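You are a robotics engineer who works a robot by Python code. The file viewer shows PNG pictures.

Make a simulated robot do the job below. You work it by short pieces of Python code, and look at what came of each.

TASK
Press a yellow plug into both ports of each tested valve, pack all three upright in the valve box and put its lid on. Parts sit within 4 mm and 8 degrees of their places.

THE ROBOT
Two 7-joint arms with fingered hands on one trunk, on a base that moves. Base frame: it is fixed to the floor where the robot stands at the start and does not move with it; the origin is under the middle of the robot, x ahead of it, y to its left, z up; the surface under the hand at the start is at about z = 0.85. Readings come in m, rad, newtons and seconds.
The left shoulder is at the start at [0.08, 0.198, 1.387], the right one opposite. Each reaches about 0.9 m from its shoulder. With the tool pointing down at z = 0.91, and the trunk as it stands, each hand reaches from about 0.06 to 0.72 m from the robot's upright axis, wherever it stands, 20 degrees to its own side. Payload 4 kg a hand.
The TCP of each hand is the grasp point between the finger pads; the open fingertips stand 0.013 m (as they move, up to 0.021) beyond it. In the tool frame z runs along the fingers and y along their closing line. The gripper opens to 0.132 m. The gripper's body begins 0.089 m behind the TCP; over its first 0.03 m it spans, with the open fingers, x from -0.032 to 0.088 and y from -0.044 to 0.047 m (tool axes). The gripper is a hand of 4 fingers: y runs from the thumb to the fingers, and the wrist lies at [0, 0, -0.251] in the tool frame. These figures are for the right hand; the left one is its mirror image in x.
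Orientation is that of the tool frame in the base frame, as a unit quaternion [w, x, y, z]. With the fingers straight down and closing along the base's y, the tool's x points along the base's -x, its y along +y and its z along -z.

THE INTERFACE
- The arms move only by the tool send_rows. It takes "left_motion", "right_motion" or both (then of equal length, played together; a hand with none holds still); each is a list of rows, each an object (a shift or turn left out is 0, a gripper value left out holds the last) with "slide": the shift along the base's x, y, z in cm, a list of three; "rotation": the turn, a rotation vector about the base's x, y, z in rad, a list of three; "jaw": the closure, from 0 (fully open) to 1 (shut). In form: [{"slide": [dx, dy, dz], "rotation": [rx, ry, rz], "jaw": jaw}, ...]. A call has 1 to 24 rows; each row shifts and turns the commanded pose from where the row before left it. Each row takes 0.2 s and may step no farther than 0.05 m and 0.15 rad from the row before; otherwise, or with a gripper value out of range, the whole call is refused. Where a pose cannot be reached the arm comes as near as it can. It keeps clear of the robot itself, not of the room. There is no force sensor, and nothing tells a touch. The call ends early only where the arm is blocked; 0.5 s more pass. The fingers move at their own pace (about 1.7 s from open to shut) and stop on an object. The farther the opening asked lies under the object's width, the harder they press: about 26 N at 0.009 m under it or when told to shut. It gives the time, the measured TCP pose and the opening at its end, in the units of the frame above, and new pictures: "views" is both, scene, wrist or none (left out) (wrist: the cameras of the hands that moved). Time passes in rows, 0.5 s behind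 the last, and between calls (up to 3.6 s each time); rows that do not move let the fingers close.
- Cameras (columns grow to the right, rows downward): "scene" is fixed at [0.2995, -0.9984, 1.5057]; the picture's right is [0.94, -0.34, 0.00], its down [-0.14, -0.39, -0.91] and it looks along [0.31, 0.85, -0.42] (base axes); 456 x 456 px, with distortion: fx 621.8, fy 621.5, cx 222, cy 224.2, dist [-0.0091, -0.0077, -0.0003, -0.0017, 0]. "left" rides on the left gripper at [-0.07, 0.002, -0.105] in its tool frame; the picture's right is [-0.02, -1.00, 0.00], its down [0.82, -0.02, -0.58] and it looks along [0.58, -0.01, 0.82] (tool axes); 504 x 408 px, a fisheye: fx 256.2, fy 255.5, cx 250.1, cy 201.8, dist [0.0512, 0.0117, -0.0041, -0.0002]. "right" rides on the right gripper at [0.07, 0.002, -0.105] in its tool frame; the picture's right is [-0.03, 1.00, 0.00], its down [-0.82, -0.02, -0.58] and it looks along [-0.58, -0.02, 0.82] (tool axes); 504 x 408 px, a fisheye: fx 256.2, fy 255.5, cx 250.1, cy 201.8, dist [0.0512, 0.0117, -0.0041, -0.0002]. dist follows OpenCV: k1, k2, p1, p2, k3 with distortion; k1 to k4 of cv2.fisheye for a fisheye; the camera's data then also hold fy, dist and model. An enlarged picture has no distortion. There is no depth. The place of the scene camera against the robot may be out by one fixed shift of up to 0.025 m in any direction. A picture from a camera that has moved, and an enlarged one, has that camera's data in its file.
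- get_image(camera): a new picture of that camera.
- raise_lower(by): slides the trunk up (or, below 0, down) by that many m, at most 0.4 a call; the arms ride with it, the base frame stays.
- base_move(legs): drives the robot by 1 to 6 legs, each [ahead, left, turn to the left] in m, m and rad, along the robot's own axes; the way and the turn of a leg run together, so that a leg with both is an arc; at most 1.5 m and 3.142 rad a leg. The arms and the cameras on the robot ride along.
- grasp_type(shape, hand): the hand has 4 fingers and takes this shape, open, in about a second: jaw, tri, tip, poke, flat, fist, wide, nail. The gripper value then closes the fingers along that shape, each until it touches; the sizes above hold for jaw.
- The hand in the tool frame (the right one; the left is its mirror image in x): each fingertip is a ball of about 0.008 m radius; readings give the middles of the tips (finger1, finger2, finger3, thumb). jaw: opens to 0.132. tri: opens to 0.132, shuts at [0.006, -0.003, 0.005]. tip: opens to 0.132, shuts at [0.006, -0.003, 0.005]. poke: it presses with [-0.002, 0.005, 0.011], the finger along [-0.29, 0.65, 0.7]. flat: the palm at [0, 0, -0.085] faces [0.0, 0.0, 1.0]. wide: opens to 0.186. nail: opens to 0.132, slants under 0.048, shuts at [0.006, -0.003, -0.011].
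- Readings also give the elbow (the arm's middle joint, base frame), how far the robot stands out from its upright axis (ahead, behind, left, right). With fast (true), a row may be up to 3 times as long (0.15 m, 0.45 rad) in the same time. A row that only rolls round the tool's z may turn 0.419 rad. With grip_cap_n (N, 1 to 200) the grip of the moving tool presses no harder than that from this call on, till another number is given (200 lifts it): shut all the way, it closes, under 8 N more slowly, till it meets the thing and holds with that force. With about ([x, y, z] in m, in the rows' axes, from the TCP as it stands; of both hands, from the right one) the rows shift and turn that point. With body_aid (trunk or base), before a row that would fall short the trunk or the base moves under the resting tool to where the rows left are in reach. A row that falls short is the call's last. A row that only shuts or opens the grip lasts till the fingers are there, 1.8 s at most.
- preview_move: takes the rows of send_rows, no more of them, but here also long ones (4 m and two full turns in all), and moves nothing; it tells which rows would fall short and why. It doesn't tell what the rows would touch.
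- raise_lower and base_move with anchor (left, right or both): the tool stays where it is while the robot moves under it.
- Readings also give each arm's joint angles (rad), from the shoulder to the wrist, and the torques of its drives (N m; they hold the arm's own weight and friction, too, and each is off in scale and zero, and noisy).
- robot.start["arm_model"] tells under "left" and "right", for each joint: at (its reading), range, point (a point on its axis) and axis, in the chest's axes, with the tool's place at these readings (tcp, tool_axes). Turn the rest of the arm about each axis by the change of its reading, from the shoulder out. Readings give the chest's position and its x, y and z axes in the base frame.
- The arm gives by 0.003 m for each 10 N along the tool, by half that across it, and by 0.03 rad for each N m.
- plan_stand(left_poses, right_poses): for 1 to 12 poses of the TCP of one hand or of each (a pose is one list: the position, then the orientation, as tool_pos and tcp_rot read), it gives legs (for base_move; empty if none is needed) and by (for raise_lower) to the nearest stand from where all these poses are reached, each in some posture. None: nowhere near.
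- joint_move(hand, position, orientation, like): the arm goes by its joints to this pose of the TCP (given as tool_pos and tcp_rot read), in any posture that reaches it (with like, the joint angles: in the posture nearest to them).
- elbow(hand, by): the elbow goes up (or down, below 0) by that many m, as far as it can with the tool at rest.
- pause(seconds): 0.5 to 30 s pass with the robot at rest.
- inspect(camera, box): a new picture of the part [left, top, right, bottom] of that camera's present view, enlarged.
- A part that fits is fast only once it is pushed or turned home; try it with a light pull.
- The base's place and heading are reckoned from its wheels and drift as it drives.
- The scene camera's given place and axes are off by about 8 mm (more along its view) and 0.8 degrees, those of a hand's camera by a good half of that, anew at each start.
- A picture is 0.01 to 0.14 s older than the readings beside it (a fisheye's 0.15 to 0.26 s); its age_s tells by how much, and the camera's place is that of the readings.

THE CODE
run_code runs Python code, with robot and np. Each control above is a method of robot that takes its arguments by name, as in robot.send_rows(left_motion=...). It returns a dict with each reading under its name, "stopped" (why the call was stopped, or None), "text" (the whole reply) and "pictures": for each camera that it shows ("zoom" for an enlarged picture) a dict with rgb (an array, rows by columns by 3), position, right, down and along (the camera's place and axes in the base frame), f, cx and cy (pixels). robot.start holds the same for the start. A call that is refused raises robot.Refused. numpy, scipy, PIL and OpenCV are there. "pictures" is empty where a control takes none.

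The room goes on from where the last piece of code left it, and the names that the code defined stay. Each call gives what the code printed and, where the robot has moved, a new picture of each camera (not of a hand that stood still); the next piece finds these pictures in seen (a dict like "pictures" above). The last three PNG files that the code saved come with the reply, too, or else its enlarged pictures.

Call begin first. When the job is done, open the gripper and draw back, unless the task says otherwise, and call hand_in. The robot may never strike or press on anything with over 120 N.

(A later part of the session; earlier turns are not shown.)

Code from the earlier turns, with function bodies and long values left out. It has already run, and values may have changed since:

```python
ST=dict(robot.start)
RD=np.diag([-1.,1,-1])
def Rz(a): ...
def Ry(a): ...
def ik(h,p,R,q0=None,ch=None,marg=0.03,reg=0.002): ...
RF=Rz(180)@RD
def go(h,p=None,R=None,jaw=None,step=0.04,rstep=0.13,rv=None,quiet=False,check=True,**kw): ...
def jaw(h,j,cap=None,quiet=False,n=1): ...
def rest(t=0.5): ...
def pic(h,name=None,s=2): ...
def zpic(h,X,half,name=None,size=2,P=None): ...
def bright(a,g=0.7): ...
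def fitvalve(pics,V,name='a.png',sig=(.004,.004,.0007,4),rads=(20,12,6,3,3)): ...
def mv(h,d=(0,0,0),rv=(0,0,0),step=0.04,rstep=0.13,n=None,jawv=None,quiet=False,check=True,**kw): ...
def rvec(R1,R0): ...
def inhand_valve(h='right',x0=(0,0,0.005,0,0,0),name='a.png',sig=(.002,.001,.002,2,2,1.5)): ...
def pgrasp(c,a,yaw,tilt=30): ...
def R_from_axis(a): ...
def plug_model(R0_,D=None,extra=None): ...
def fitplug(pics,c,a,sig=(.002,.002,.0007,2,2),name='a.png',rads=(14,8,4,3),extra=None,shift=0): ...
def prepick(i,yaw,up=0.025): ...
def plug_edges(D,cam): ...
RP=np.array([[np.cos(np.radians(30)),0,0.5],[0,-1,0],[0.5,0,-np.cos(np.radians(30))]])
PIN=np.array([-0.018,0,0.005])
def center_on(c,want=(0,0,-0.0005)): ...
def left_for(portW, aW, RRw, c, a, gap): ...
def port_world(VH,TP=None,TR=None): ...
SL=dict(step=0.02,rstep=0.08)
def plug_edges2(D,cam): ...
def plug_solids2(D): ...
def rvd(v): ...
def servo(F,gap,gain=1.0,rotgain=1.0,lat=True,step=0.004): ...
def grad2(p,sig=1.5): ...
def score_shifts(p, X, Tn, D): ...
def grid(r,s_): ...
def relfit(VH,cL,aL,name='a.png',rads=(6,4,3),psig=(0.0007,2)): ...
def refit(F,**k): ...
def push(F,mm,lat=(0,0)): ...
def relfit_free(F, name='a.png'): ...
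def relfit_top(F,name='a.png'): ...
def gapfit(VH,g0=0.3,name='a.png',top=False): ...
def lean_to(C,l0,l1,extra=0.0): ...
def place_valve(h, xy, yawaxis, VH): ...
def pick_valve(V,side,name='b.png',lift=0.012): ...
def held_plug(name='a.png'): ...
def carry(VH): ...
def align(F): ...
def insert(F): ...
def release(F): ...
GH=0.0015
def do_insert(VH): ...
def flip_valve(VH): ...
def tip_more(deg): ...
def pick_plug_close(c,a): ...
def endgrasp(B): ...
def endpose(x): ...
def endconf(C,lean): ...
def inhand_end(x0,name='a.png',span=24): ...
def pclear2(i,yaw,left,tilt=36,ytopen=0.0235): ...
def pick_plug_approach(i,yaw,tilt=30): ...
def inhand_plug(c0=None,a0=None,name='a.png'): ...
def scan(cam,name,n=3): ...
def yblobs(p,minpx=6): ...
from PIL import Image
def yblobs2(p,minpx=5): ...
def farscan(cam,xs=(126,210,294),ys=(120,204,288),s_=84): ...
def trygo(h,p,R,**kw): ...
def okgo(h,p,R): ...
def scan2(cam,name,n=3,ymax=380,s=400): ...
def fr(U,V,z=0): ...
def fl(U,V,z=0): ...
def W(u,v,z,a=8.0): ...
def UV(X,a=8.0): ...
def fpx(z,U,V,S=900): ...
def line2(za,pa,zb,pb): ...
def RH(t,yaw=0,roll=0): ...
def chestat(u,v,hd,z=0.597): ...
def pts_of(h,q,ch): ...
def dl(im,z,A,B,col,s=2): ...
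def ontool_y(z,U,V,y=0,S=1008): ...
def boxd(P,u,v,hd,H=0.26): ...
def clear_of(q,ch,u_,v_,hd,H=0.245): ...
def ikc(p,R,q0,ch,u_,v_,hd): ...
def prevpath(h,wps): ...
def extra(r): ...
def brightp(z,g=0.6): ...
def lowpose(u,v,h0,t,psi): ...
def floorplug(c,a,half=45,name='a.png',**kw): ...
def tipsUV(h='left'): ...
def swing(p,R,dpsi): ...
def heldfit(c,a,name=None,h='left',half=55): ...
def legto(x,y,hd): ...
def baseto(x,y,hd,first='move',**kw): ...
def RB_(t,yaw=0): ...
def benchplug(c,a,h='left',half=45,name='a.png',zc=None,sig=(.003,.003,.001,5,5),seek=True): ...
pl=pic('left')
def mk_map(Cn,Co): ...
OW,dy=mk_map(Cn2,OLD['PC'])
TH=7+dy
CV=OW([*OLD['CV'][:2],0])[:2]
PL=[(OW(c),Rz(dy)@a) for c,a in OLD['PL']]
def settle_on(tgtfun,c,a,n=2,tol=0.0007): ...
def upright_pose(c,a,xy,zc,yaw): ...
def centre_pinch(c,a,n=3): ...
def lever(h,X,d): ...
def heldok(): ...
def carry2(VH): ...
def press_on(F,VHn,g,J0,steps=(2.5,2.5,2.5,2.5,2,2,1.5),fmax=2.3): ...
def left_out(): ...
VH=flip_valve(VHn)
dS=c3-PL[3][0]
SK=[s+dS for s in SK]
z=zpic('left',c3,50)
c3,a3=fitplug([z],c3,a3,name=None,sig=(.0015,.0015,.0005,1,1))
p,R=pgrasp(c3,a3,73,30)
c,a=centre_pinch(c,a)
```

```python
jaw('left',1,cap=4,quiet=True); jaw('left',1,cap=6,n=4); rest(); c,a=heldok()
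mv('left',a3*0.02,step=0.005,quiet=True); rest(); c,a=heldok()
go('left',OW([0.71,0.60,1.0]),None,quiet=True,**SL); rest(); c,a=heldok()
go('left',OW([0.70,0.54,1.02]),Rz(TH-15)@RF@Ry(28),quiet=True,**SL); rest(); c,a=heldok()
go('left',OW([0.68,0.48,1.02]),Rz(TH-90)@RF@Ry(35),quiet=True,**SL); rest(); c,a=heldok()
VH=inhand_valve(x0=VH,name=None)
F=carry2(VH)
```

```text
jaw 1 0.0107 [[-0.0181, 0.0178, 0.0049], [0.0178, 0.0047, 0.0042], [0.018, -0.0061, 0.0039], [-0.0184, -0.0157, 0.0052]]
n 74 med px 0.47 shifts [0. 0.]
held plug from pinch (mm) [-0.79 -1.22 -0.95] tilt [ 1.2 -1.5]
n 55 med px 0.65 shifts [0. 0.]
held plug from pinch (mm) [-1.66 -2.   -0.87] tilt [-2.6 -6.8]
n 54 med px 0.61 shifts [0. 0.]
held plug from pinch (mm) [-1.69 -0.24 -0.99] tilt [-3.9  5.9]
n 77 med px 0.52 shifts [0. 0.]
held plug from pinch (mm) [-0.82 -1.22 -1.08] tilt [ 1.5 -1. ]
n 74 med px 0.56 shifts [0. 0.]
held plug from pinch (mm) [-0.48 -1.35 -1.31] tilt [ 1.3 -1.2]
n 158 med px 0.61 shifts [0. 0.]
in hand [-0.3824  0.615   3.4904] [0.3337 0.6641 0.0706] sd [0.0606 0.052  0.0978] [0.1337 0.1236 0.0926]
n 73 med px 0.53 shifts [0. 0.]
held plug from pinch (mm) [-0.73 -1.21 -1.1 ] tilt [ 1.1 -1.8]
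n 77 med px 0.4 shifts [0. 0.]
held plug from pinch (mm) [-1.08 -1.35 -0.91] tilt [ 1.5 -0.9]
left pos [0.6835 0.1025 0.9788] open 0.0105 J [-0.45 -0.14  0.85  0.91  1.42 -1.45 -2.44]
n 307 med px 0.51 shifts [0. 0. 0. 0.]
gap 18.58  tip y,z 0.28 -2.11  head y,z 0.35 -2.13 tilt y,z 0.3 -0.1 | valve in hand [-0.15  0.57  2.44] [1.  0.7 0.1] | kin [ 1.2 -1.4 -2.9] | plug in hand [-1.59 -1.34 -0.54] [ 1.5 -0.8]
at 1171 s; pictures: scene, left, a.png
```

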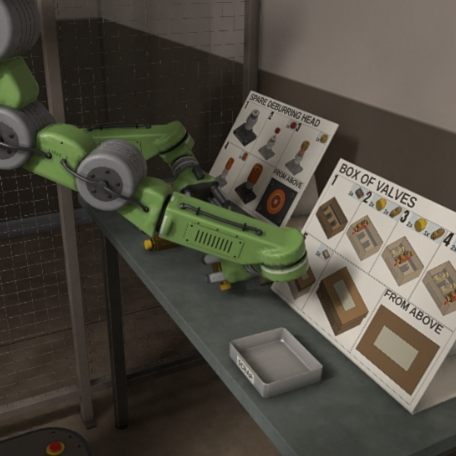

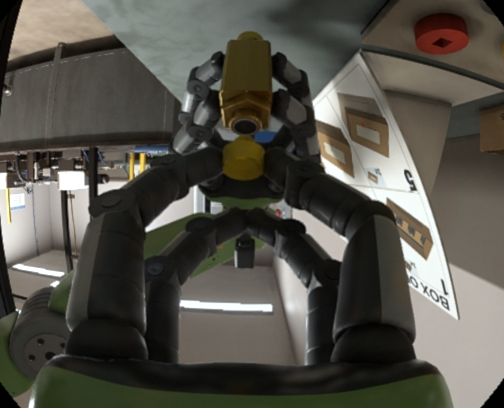

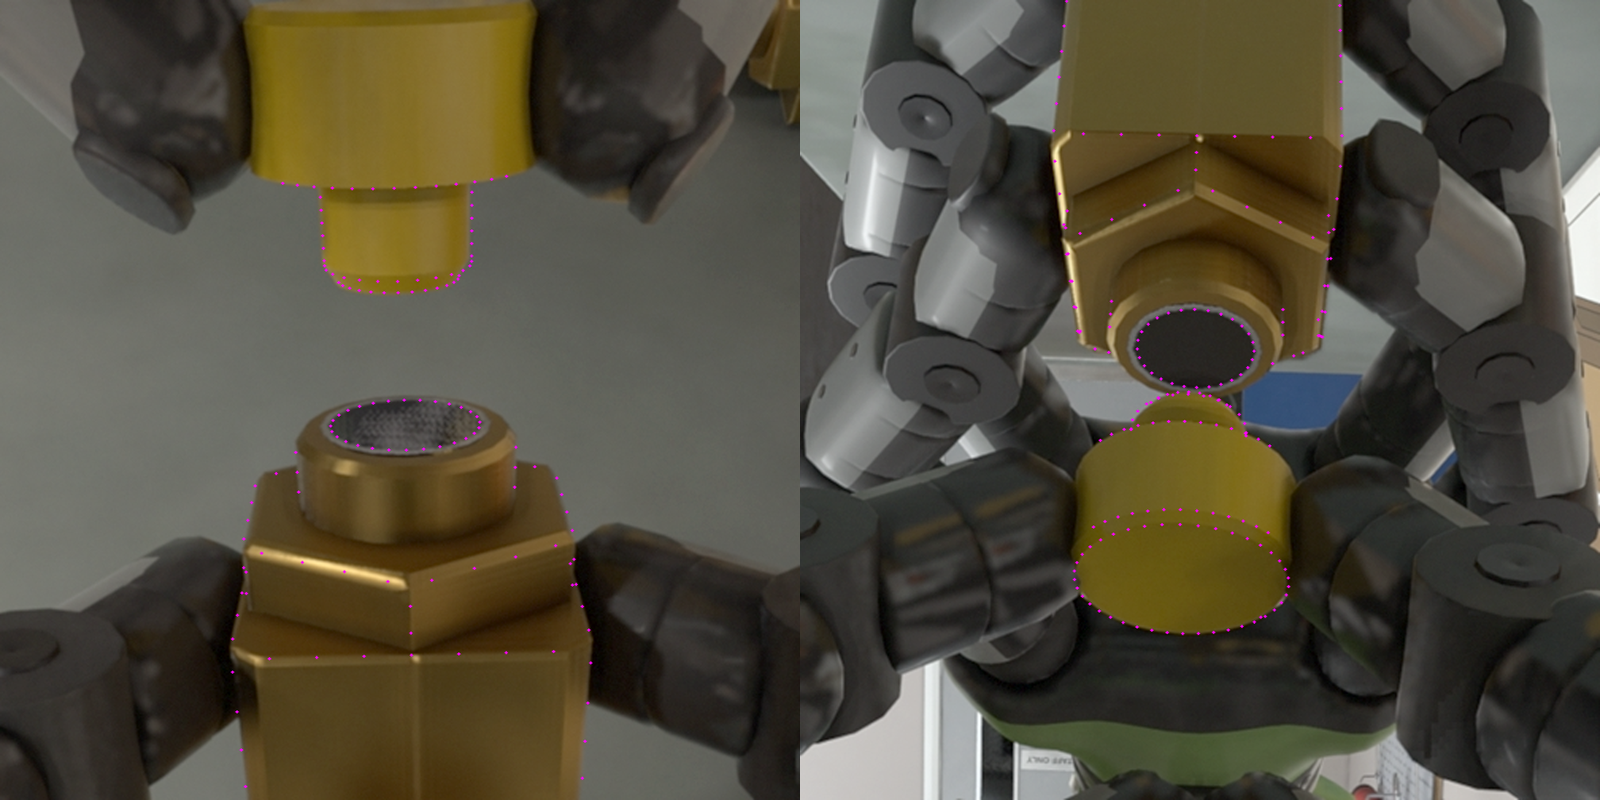

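```python
F=align(F)
J0=ST['right_joint torques'][4]
if np.hypot(F['tip'][1],F['tip'][2]-0.2)<0.7:
    push(F,F['gap']-6.0); VH0=F['VH'].copy(); VHn,g=gapfit(VH0,6.3,'b.png')
```

```text
n 304 med px 0.56 shifts [0. 0. 0. 0.]
gap 11.07  tip y,z 0.39 -0.43  head y,z 0.30 -0.65 tilt y,z -0.4 -1.0 | valve in hand [-0.19  0.57  2.93] [0.9 1.1 0.2] | kin [ 1.3 -1.3 -2.3] | plug in hand [-1.79 -1.34 -0.4 ] [ 1.5 -0.8]
n 284 med px 0.51 shifts [0. 0. 0. 0.]
gap 8.37  tip y,z 0.04 0.28  head y,z -0.06 -0.05 tilt y,z -0.5 -1.5 | valve in hand [-0.09  0.57  2.88] [0.9 1.4 0.1] | kin [ 2.2 -1.6 -4. ] | plug in hand [-1.45 -1.32 -0.58] [ 1.4 -1. ]
gap 6.75 tilt 0.2 -0.2 | valve [-0.32  0.75  3.  ] [ 0.6  1.1 -0.1] | J5 1.69 J6 0.9 z 0.9094
at 1175 s; pictures: scene, left, a.png, b.png
```

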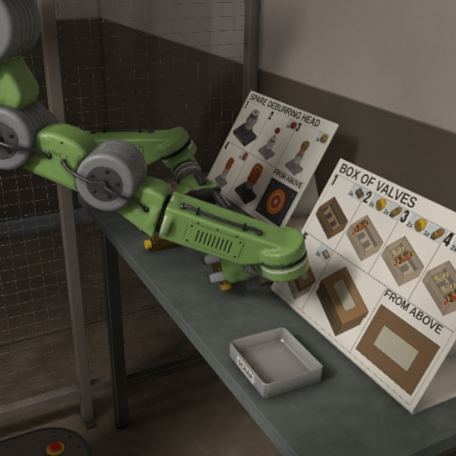

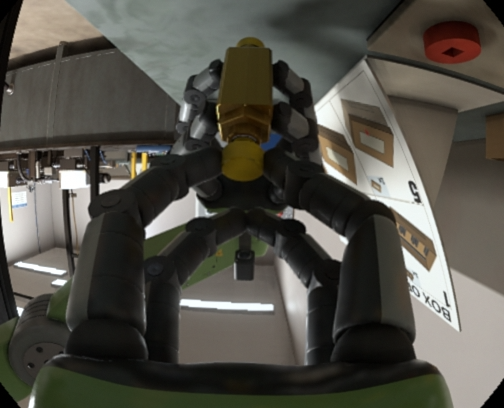

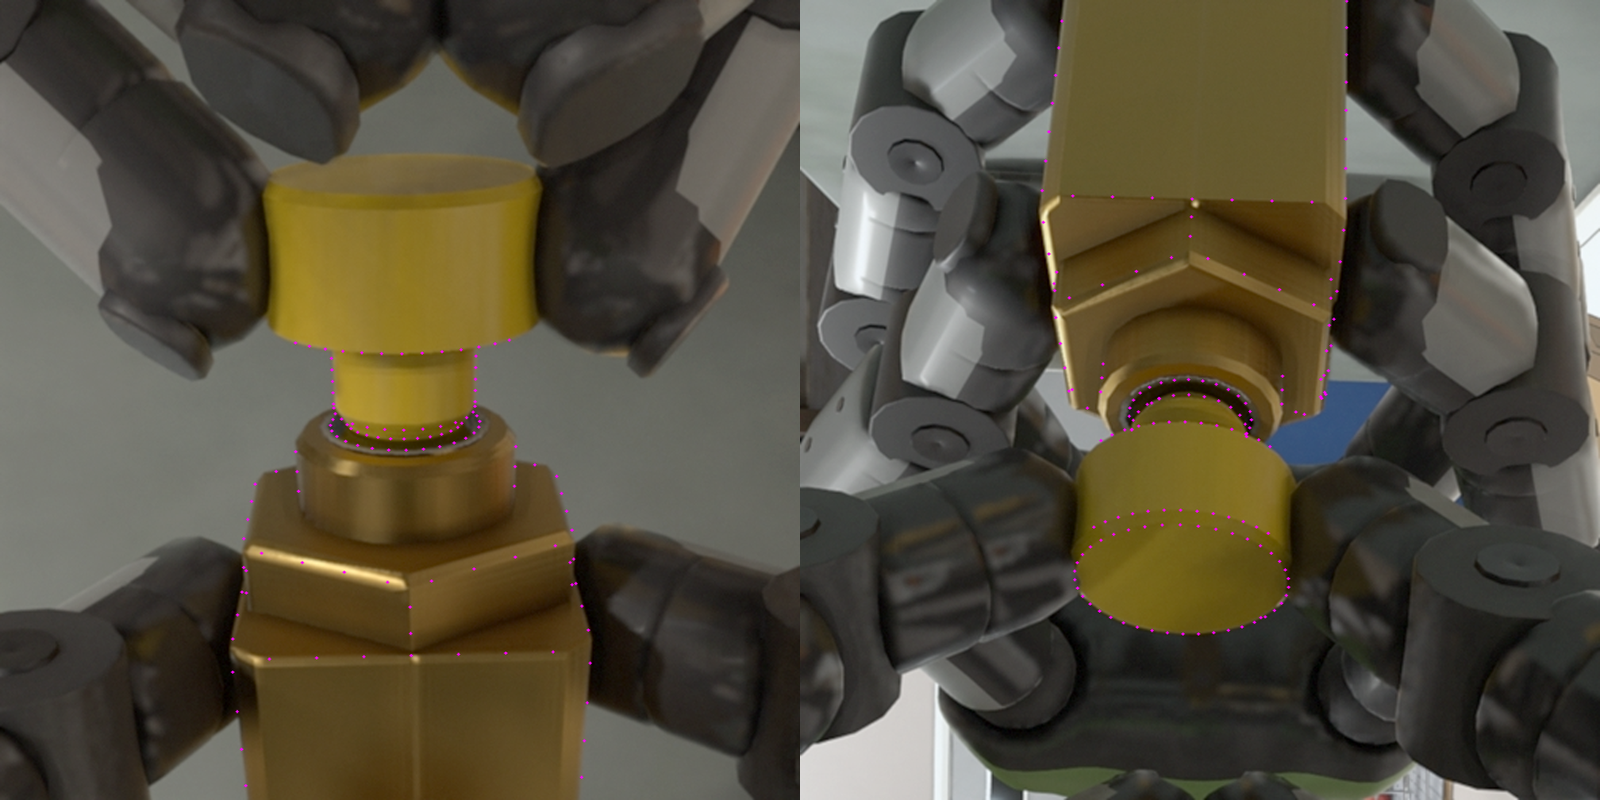

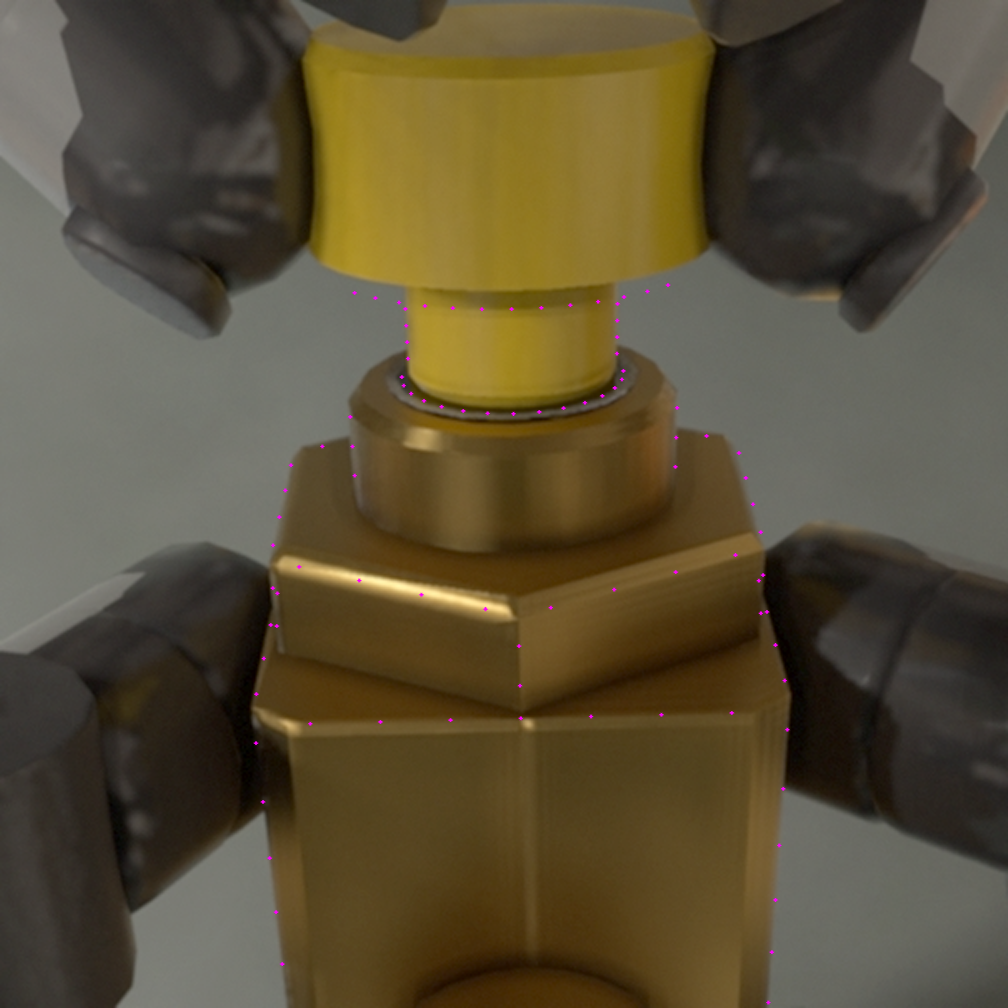

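```python
print(J0,ST['right_joint torques'][4])
push(F,2.0); VHn,g=gapfit(VH0,6.5,'b.png')
jaw('left',1,cap=200,n=3); rest(); push(F,2.0); VHn,g=gapfit(VH0,5.5,'a.png'); print((ST['right_joint torques'][4]-J0)/0.2285)
```

```text
1.45 1.69
gap 6.46 tilt -0.6 0.3 | valve [-0.97  0.54  3.46] [0.9 0.6 0. ] | J5 2.03 J6 1.27 z 0.9111
jaw 1 0.0111 [[-0.0178, 0.0168, 0.0048], [0.0181, 0.0044, 0.0027], [0.0165, -0.0052, 0.0042], [-0.0186, -0.0131, 0.0041]]
gap 6.01 tilt -0.1 2.3 | valve [-0.17  0.6   3.39] [0.5 1.9 0.1] | J5 2.3 J6 1.65 z 0.9108
3.7199124726477018
at 1179 s; pictures: scene, b.png, a.png
```

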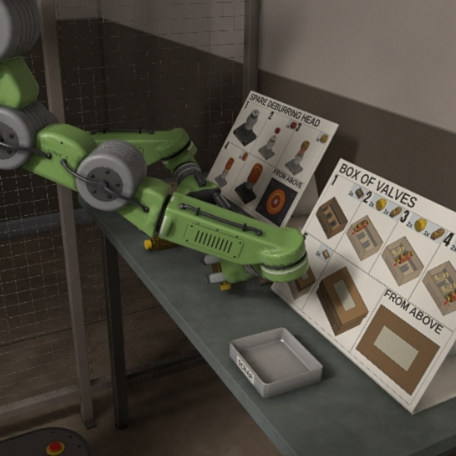

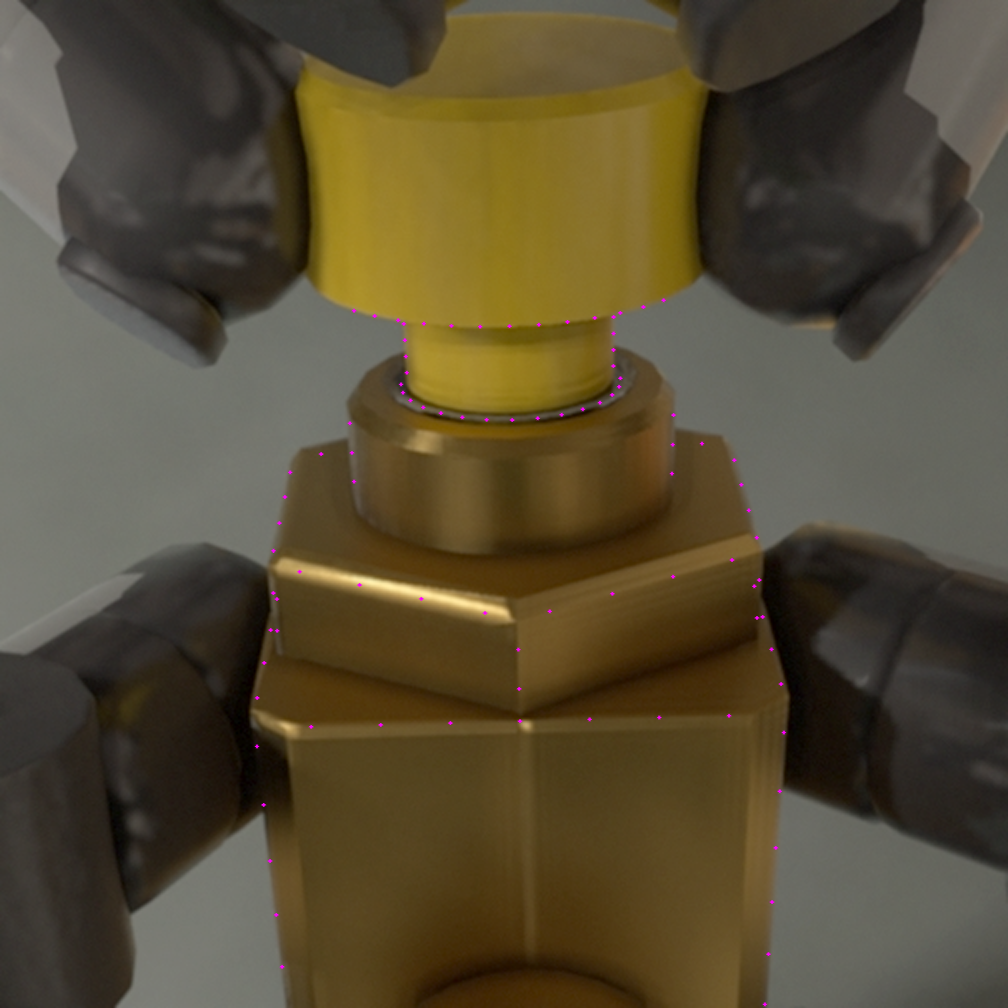

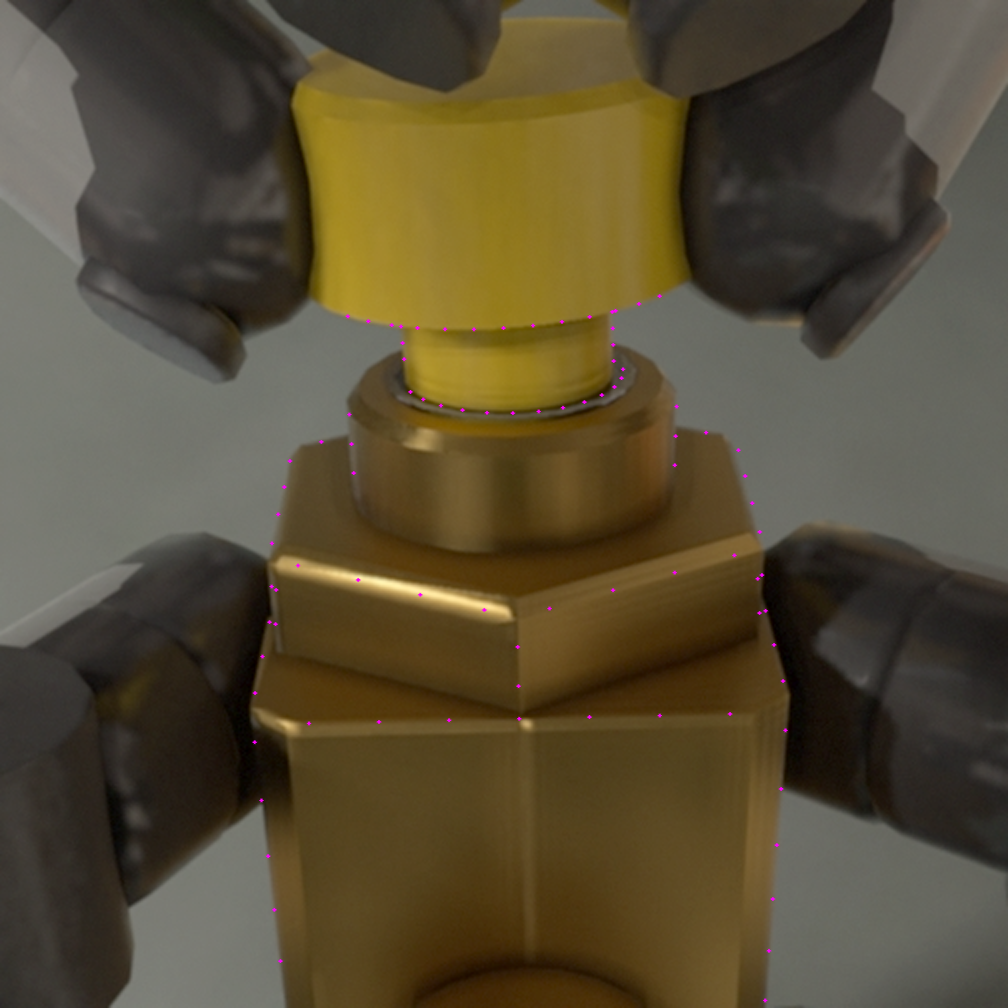

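```python
push(F,2.5,lat=(-0.8,0)); VHn,g=gapfit(VH0,4.3,'b.png'); print((ST['right_joint torques'][4]-J0)/0.2285)
for mm in (2.5,2.5,2.5,2.5,2,2,1.5):
    push(F,mm); VHn,g=gapfit(VH0,max(g-2.0,0.1),'a.png'); dj=ST['right_joint torques'][4]-J0
    print('   force ~%.1f N'%(dj/0.2285),'open',ST['left_opening'])
    if dj>2.2 or ST['left_opening']<0.007: break
```

```text
gap 4.71 tilt -0.1 2.2 | valve [0.02 0.6  3.19] [1.  2.  0.2] | J5 2.55 J6 1.37 z 0.9107
4.814004376367614
gap 2.10 tilt -0.2 1.0 | valve [-0.19  0.63  3.06] [1.1 1.6 0.3] | J5 2.48 J6 1.04 z 0.9100
   force ~4.5 N open 0.0111
gap 0.02 tilt -0.3 1.2 | valve [-0.15  0.61  3.15] [0.8 1.8 0.2] | J5 2.52 J6 1.34 z 0.9101
   force ~4.7 N open 0.0111
gap -0.14 tilt -0.1 0.3 | valve [-0.54  0.64  3.39] [0.7 1.7 0.2] | J5 3.09 J6 1.26 z 0.9095
   force ~7.2 N open 0.0112
gap -0.20 tilt -0.0 0.5 | valve [-0.51  0.73  3.5 ] [0.3 2.2 0.4] | J5 3.58 J6 1.3 z 0.9087
   force ~9.3 N open 0.0112
gap -0.09 tilt -0.3 0.2 | valve [-1.04  0.7   2.98] [0.8 1.1 0.4] | J5 4.12 J6 1.23 z 0.9081
   force ~11.7 N open 0.0117
at 1186 s; pictures: scene, left, b.png, a.png
```

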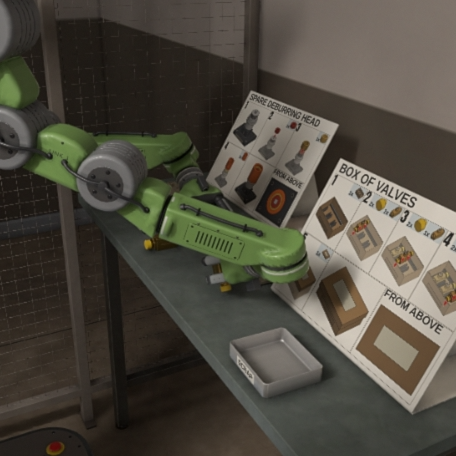

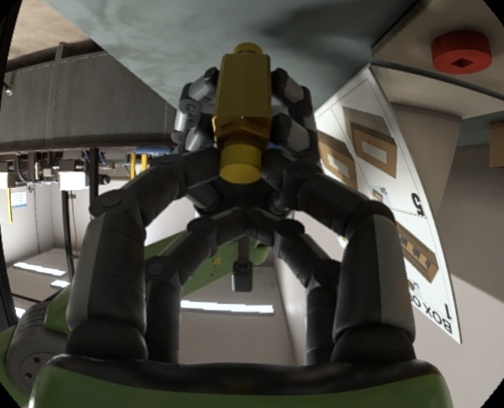

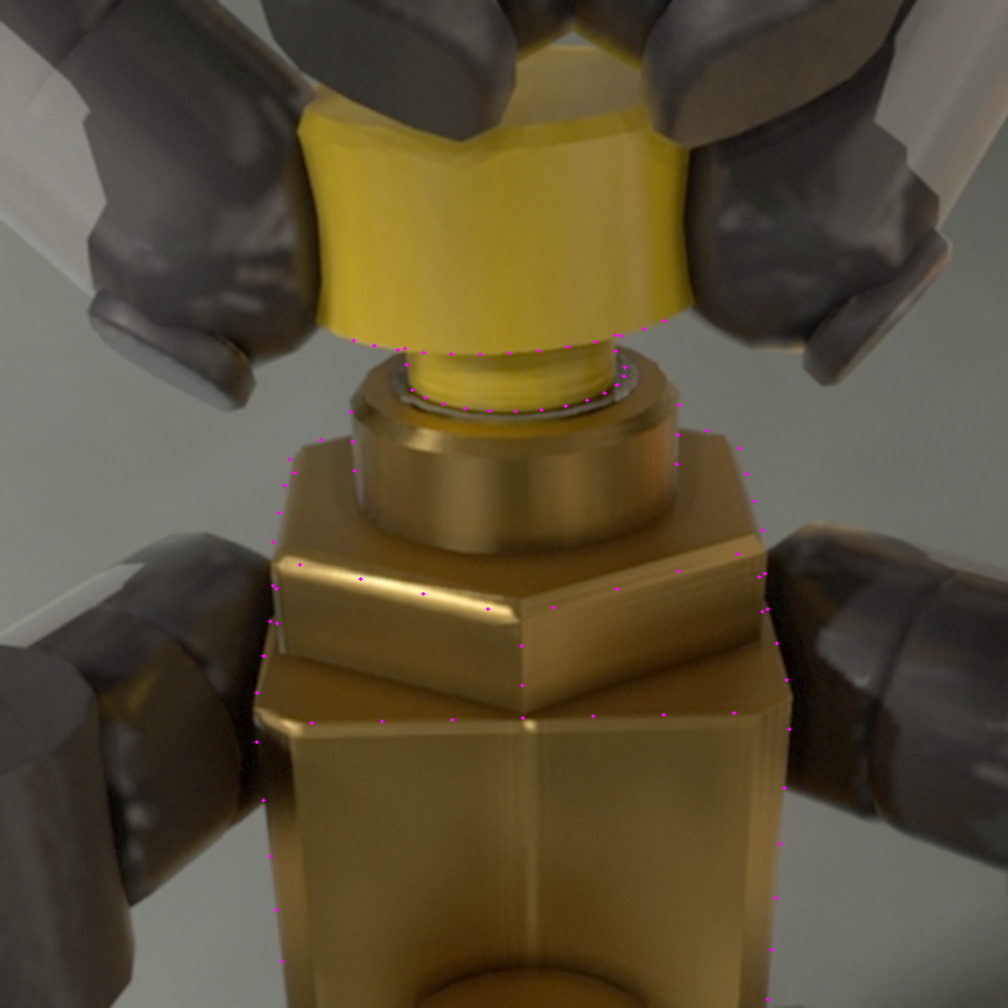

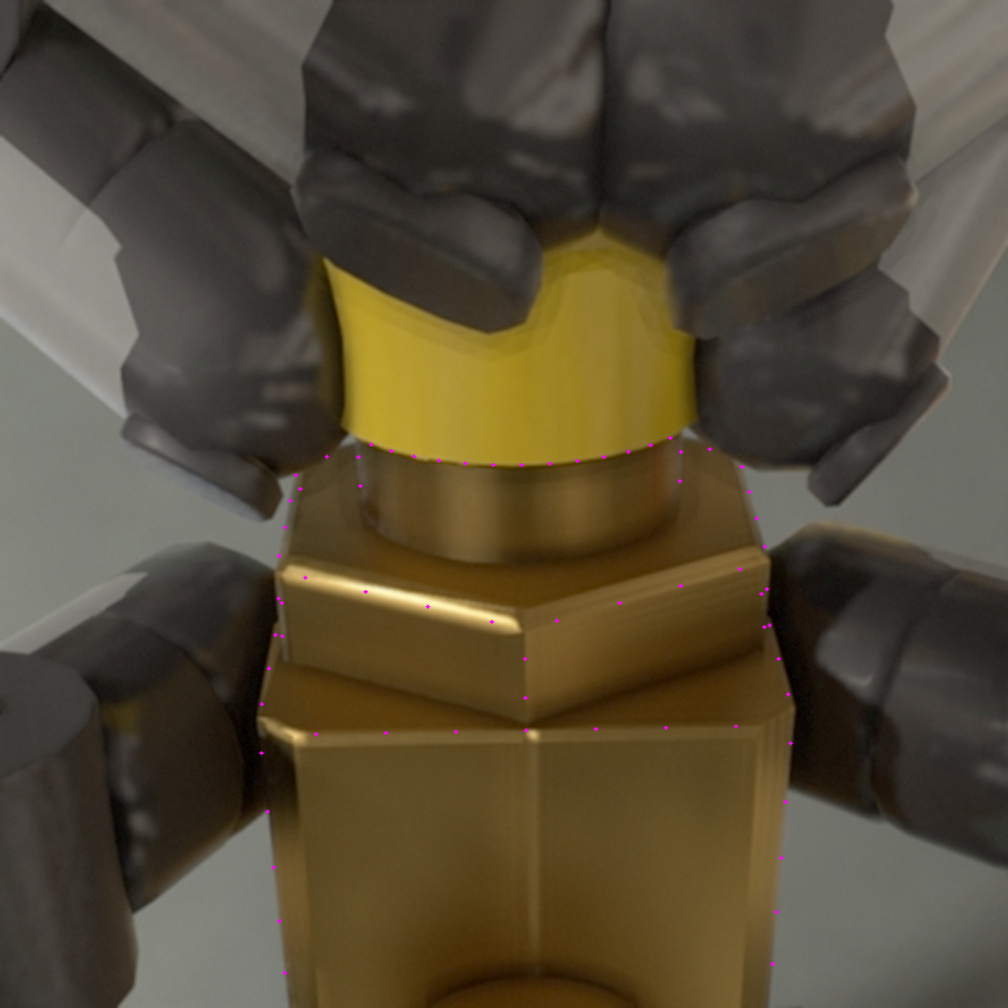

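```python
F['VH']=VH0.copy()
VHn,g=release(F)
left_out(); lean_to(CV,60,0,0.010)
VHn=inhand_valve(x0=VHn,name=None)
mv('right',[0,0,0.008],step=0.005)
mv('right',rv=[0,0,np.pi/2],rstep=0.1)
PB=place_valve('right',CV,TH+180,VHn); rest()
z=zpic('right',PB[:3],75); PB=fitvalve([z],PB,'a.png')
```

```text
gap -0.19 tilt 0.8 0.0 | valve [-0.78  0.51  4.02] [1.  1.2 0.3] | J5 1.35 J6 0.85 z 0.9105
left pos [0.6594 0.5041 1.0186] open 0.0357 J [ 0.32 -0.15  1.22  0.77  1.7  -2.61 -2.19] perr [ 2.  -0.9 -1.4] rerr [ 0.06  0.03 -0.08]
right pos [0.6861 0.0773 0.8819] open 0.0251 J [ 0.09 -0.44  1.16  0.95  0.69 -2.05  0.61]
n 144 med px 0.56 shifts [0. 0.]
in hand [-0.3742  0.5024  3.4855] [1.0397 1.1208 0.3617] sd [0.0758 0.0477 0.1022] [0.1294 0.1314 0.0933]
right pos [0.6885 0.0757 0.8892] open 0.0251 J [ 0.1  -0.44  1.18  0.95  0.71 -2.08  0.62]
right pos [0.6867 0.0767 0.8902] open 0.0251 J [ 0.09 -0.37  1.01  1.11  0.78 -2.2  -0.88]
right pos [0.6882 0.0747 0.9325] open 0.0501 J [ 0.11 -0.44  1.15  1.12  0.85 -2.29 -0.84]
n 141 med px 0.44 shifts [0. 0.]
valve [  0.6875   0.0746   0.8676 189.7814] d [ 0.656 -1.297  1.044]
at 1211 s; pictures: scene, right, left, b.png, a.png
```

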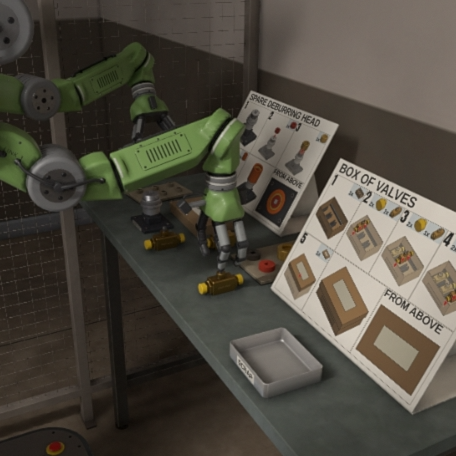

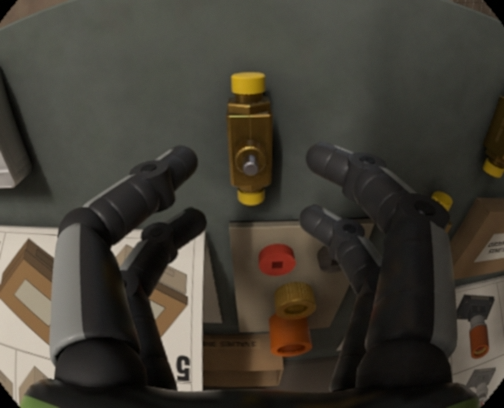

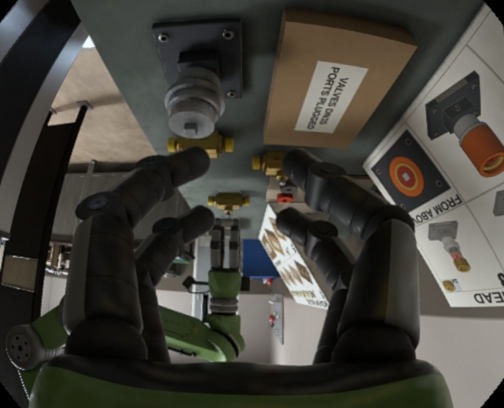

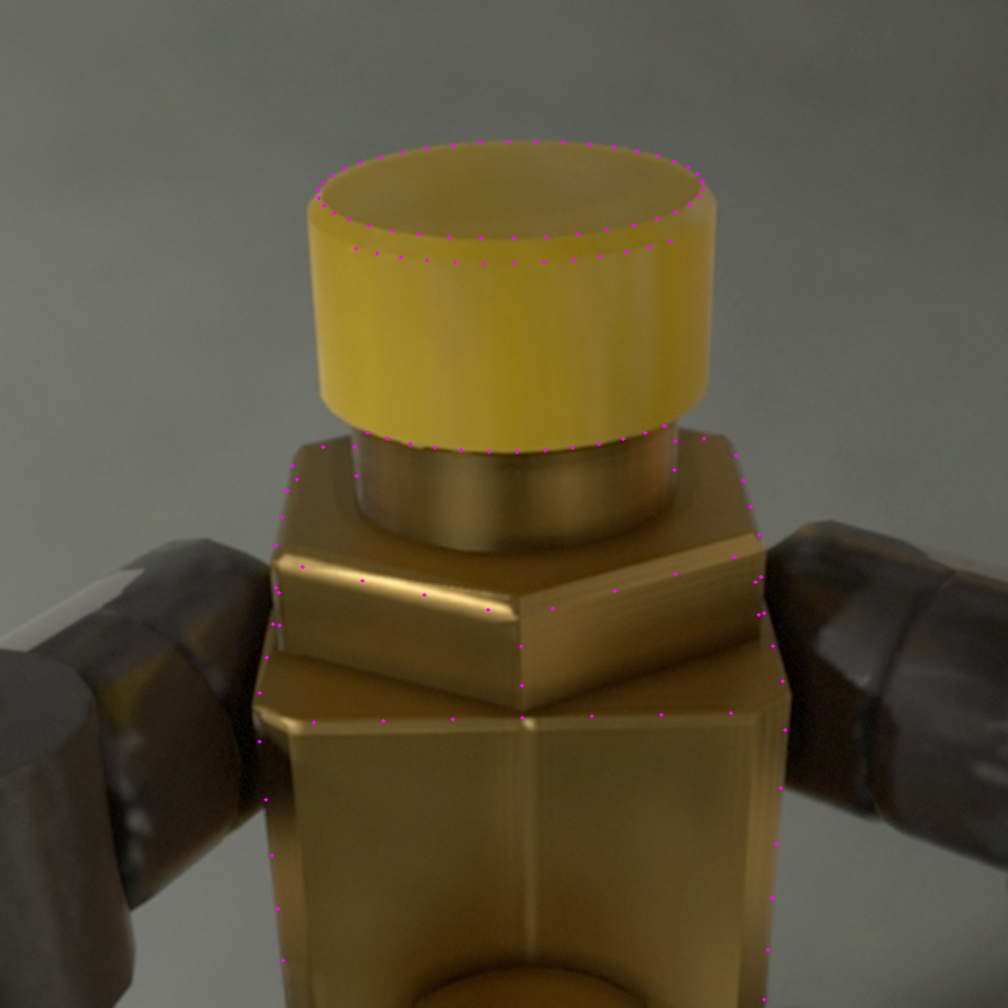

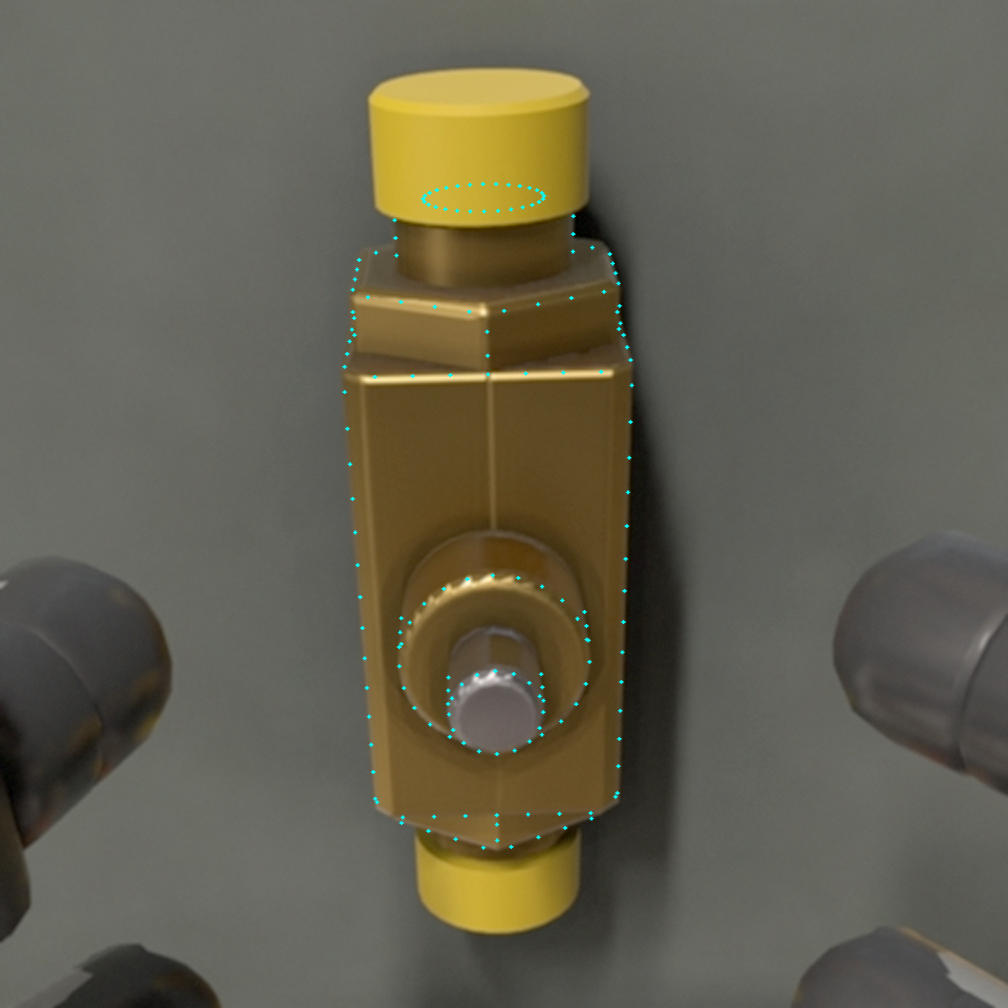

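```python
def BW(u,v,z=0): return Rz(TH)@np.array([u,v,z])
def BU(X): return np.round(Rz(TH).T@np.array(X),4)
mv('right',[0,0,0.06])
go('right',[0.62,-0.12,1.0],Rz(TH-45)@RD@Ry(-5),step=0.03)
go('right',[0.53,-0.28,0.99],Rz(TH-80)@RD@Ry(-10),step=0.03)
jaw('left',0.0)
go('left',BW(0.76,0.22,1.05),Rz(TH-40)@RF@Ry(25),step=0.03)
trygo('left',BW(0.84,0.02,1.08),Rz(TH-10)@RF@Ry(28),step=0.03); rest()
pl=pic('left'); SV=[pl]
Image.fromarray(bright(pl['rgb'],0.6)[::-1,::-1]).resize((1260,1020),Image.LANCZOS).save('s1.png')
BX0=BW(1.088,-0.083,0.89)
z=zpic('left',BX0,60,P=pl); Image.fromarray(bright(z['rgb'],0.55)[::-1,::-1]).resize((900,900),Image.LANCZOS).save('s2.png'); SZ=[z]
```

```text
right pos [0.6878 0.0748 0.9941] open 0.0501 J [ 0.11 -0.5   1.38  1.06  1.   -2.49 -0.7 ]
right pos [ 0.6181 -0.1183  0.9979] open 0.0500 J [ 0.66 -0.71  1.44  1.23  0.92 -2.42 -0.52] perr [-1.9  1.7 -2.1] rerr [0.33 0.2  0.1 ]
STOPPED: stopped in row 2 (right hand): the arm was blocked (arm near the robot's body); the commanded pose is now the measured one
t: 1214.8
left_tool_pos: [0.6589, 0.5034, 1.0193]
left_tcp_rot: [0.193, 0.728, -0.616, 0.23]
left_opening: 0.0357
left_shape: jaw
left_fingertips: [[-0.0179, 0.0247, 0.0044], [0.0182, 0.025, 0.0053], [0.0173, -0.0249, 0.0054], [-0.0179, -0.0253, 0.0053]]
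left_joint angles: [0.321, -0.15, 1.234, 0.761, 1.71, -2.615, -2.176]
left_joint torques: [-0.65, 7.96, 13.58, 7.5, 0.79, 0.29, 0.0]
left_elbow: [0.3653, 0.5003, 1.178]
right_tool_pos: [0.6154, -0.126, 0.9974]
right_tcp_rot: [0.041, 0.317, 0.948, -0.013]
right_opening: 0.05
right_shape: jaw
right_fingertips: [[0.0172, 0.0338, 0.0055], [-0.018,
right pos [ 0.6154 -0.126   0.9974] open 0.0500 J [ 0.68 -0.71  1.44  1.23  0.91 -2.41 -0.52] perr [ 85.4 154.    7.4] rerr [ 4.19  2.98 33.41]
Traceback (most recent call last):
  File "code188", line 5, in <module>
    go('right',[0.53,-0.28,0.99],Rz(TH-80)@RD@Ry(-10),step=0.03)
    ~~^^^^^^^^^^^^^^^^^^^^^^^^^^^^^^^^^^^^^^^^^^^^^^^^^^^^^^^^^^
  File "code11", line 19, in go
    if r.get('stopped'): raise RuntimeError('stopped')
                         ^^^^^^^^^^^^^^^^^^^^^^^^^^^^^
RuntimeError: stopped
at 1215 s; pictures: scene, right
```

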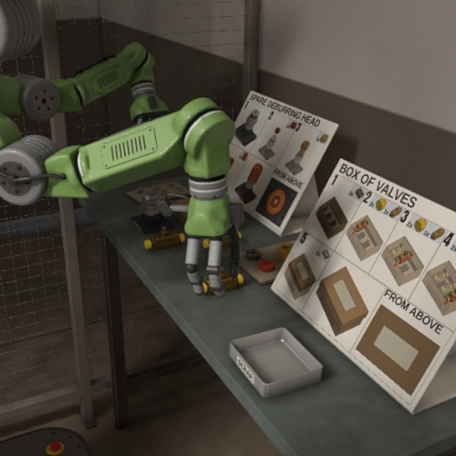

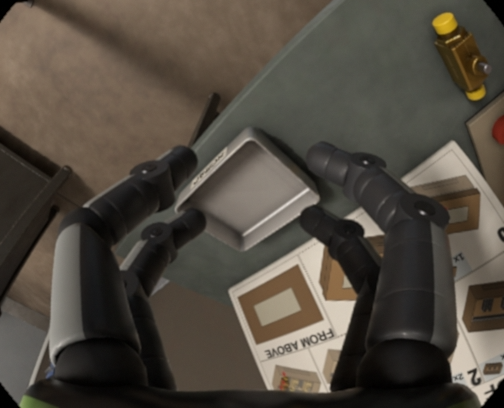

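```python
go('right',[0.68,-0.20,0.99],None,step=0.02)
go('right',[0.63,-0.31,0.99],Rz(TH-65)@RD@Ry(-8),step=0.03)
go('right',[0.51,-0.39,0.99],Rz(TH-80)@RD@Ry(-8),step=0.03)
jaw('left',0.0)
go('left',BW(0.78,0.22,1.05),Rz(TH-40)@RF@Ry(22),step=0.03)
trygo('left',BW(0.84,0.02,1.08),Rz(TH-10)@RF@Ry(28),step=0.03); rest()
pl=pic('left'); SV=[pl]
Image.fromarray(bright(pl['rgb'],0.6)[::-1,::-1]).resize((1260,1020),Image.LANCZOS).save('s1.png')
BX0=BW(1.088,-0.083,0.89)
z=zpic('left',BX0,60,P=pl); Image.fromarray(bright(z['rgb'],0.55)[::-1,::-1]).resize((900,900),Image.LANCZOS).save('s2.png'); SZ=[z]
```

```text
right pos [ 0.6809 -0.1978  0.9905] open 0.0500 J [ 0.76 -0.25  1.26  0.91  0.86 -2.33 -0.65] perr [0.9 2.2 0.5]
right pos [ 0.6288 -0.3106  0.9884] open 0.0500 J [ 1.01 -0.13  1.18  0.86  0.77 -2.22 -0.66] perr [-1.2 -0.6 -1.6] rerr [0.12 0.18 0.47]
right pos [ 0.5121 -0.3919  0.9929] open 0.0500 J [ 1.32 -0.13  1.19  0.85  0.78 -2.21 -0.7 ] perr [ 2.1 -1.9  2.9] rerr [-0.11 -0.21 -0.09]
jaw 0.0 0.1312 [[-0.0189, 0.0741, 0.0057], [0.0181, 0.0738, 0.0049], [0.0183, -0.0743, 0.0052], [-0.0176, -0.0739, 0.0046]]
left pos [0.7324 0.3455 1.0493] open 0.1313 J [-0.27 -0.26  1.29  1.01  0.87 -2.09 -1.24] perr [ 0.  -1.5 -0.7] rerr [ 0.08 -0.13  0.06]
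left pos [0.8236 0.1608 1.078 ] open 0.1313 J [-0.71  0.38  0.96  0.57  0.32 -1.78 -0.52] perr [-1.3  1.  -2. ] rerr [ 0.25  0.12 -0.13]
at 1227 s; pictures: scene, right, left, s1.png, s2.png
```

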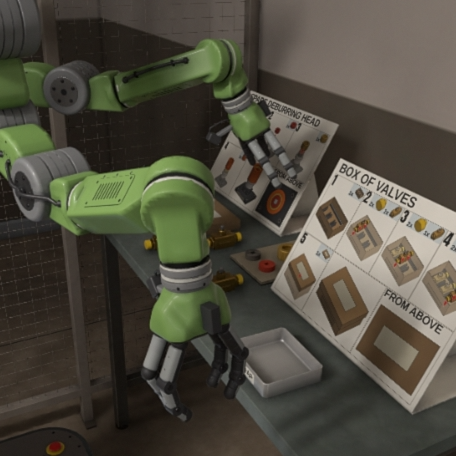

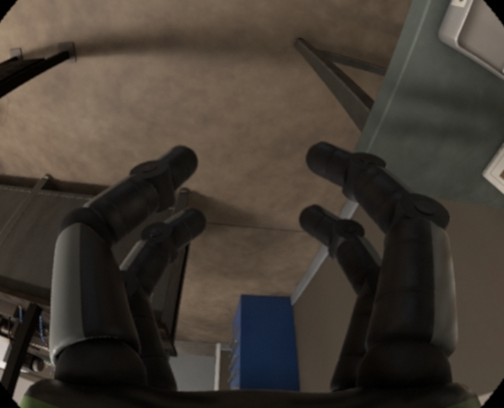

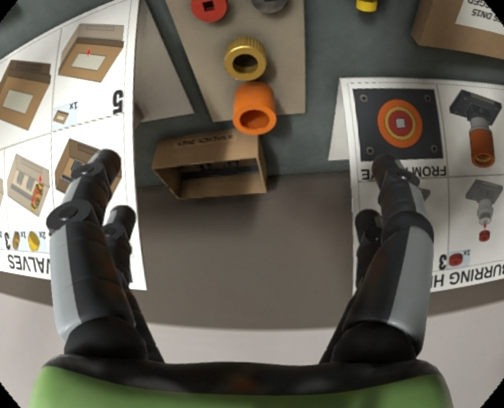

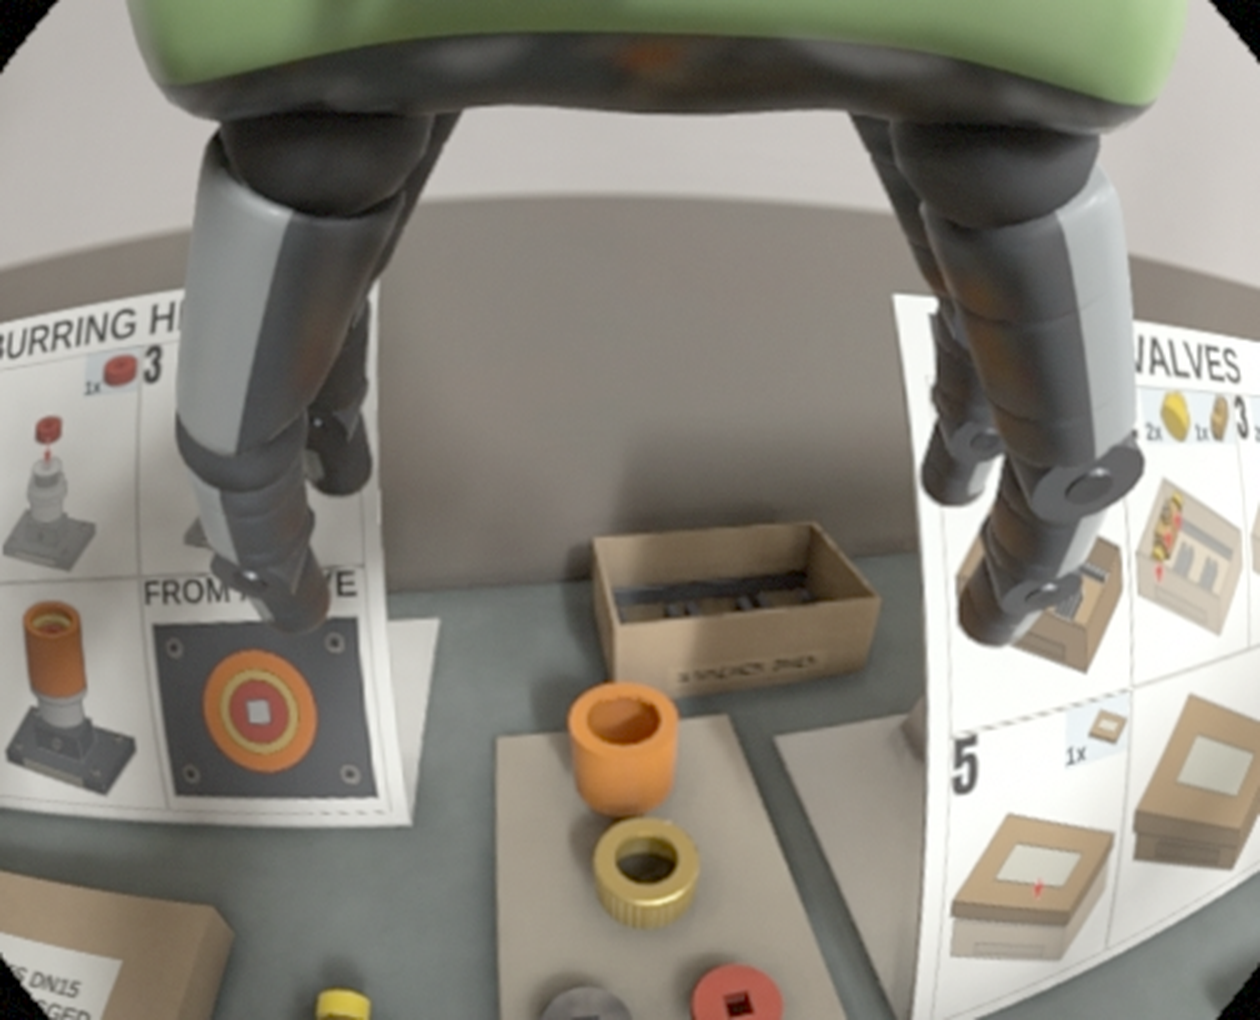

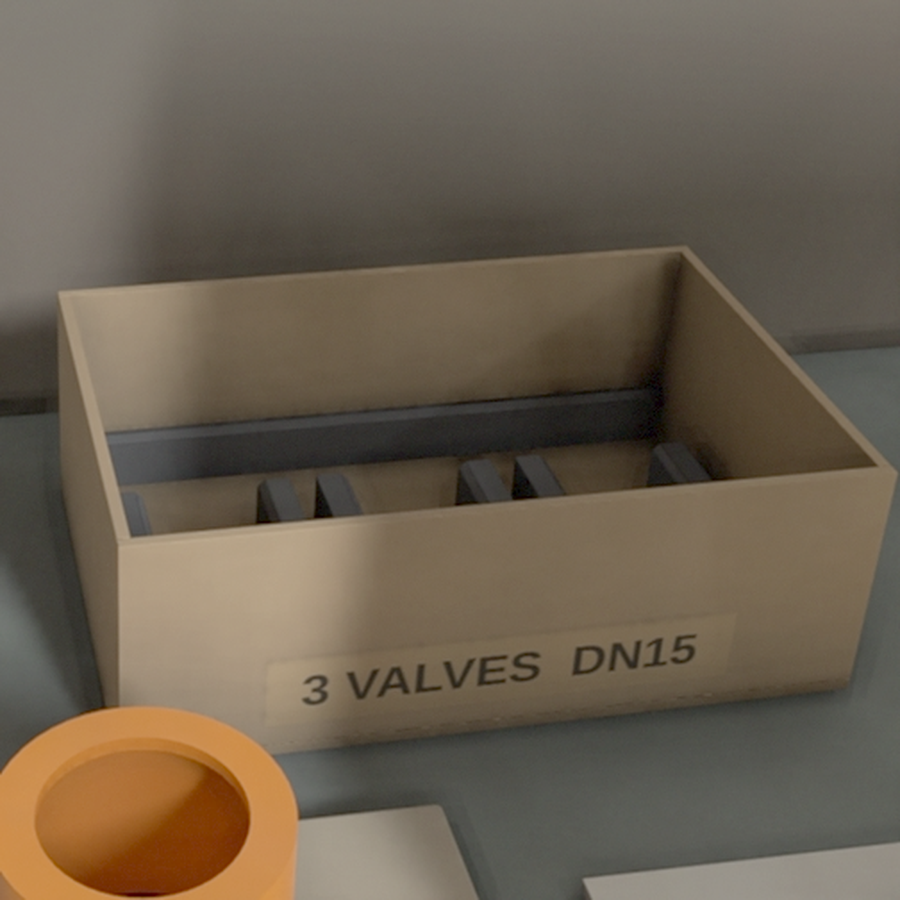

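```python
trygo('left',BW(0.80,0.12,1.16),Rz(TH-20)@RF@Ry(30),step=0.03); rest()
pl=pic('left'); SV.append(pl)
Image.fromarray(bright(pl['rgb'],0.6)[::-1,::-1]).resize((1260,1020),Image.LANCZOS).save('s1.png')
z=zpic('left',BX0,50,P=pl); Image.fromarray(bright(z['rgb'],0.55)[::-1,::-1]).resize((900,900),Image.LANCZOS).save('s2.png'); SZ.append(z)
```

```text
left pos [0.7681 0.2529 1.1607] open 0.1313 J [-0.55 -0.05  1.4   0.85  0.62 -2.09 -0.71] perr [-0.7  1.2  0.7] rerr [-0.35  0.34 -0.16]
at 1229 s; pictures: scene, left, s1.png, s2.png
```

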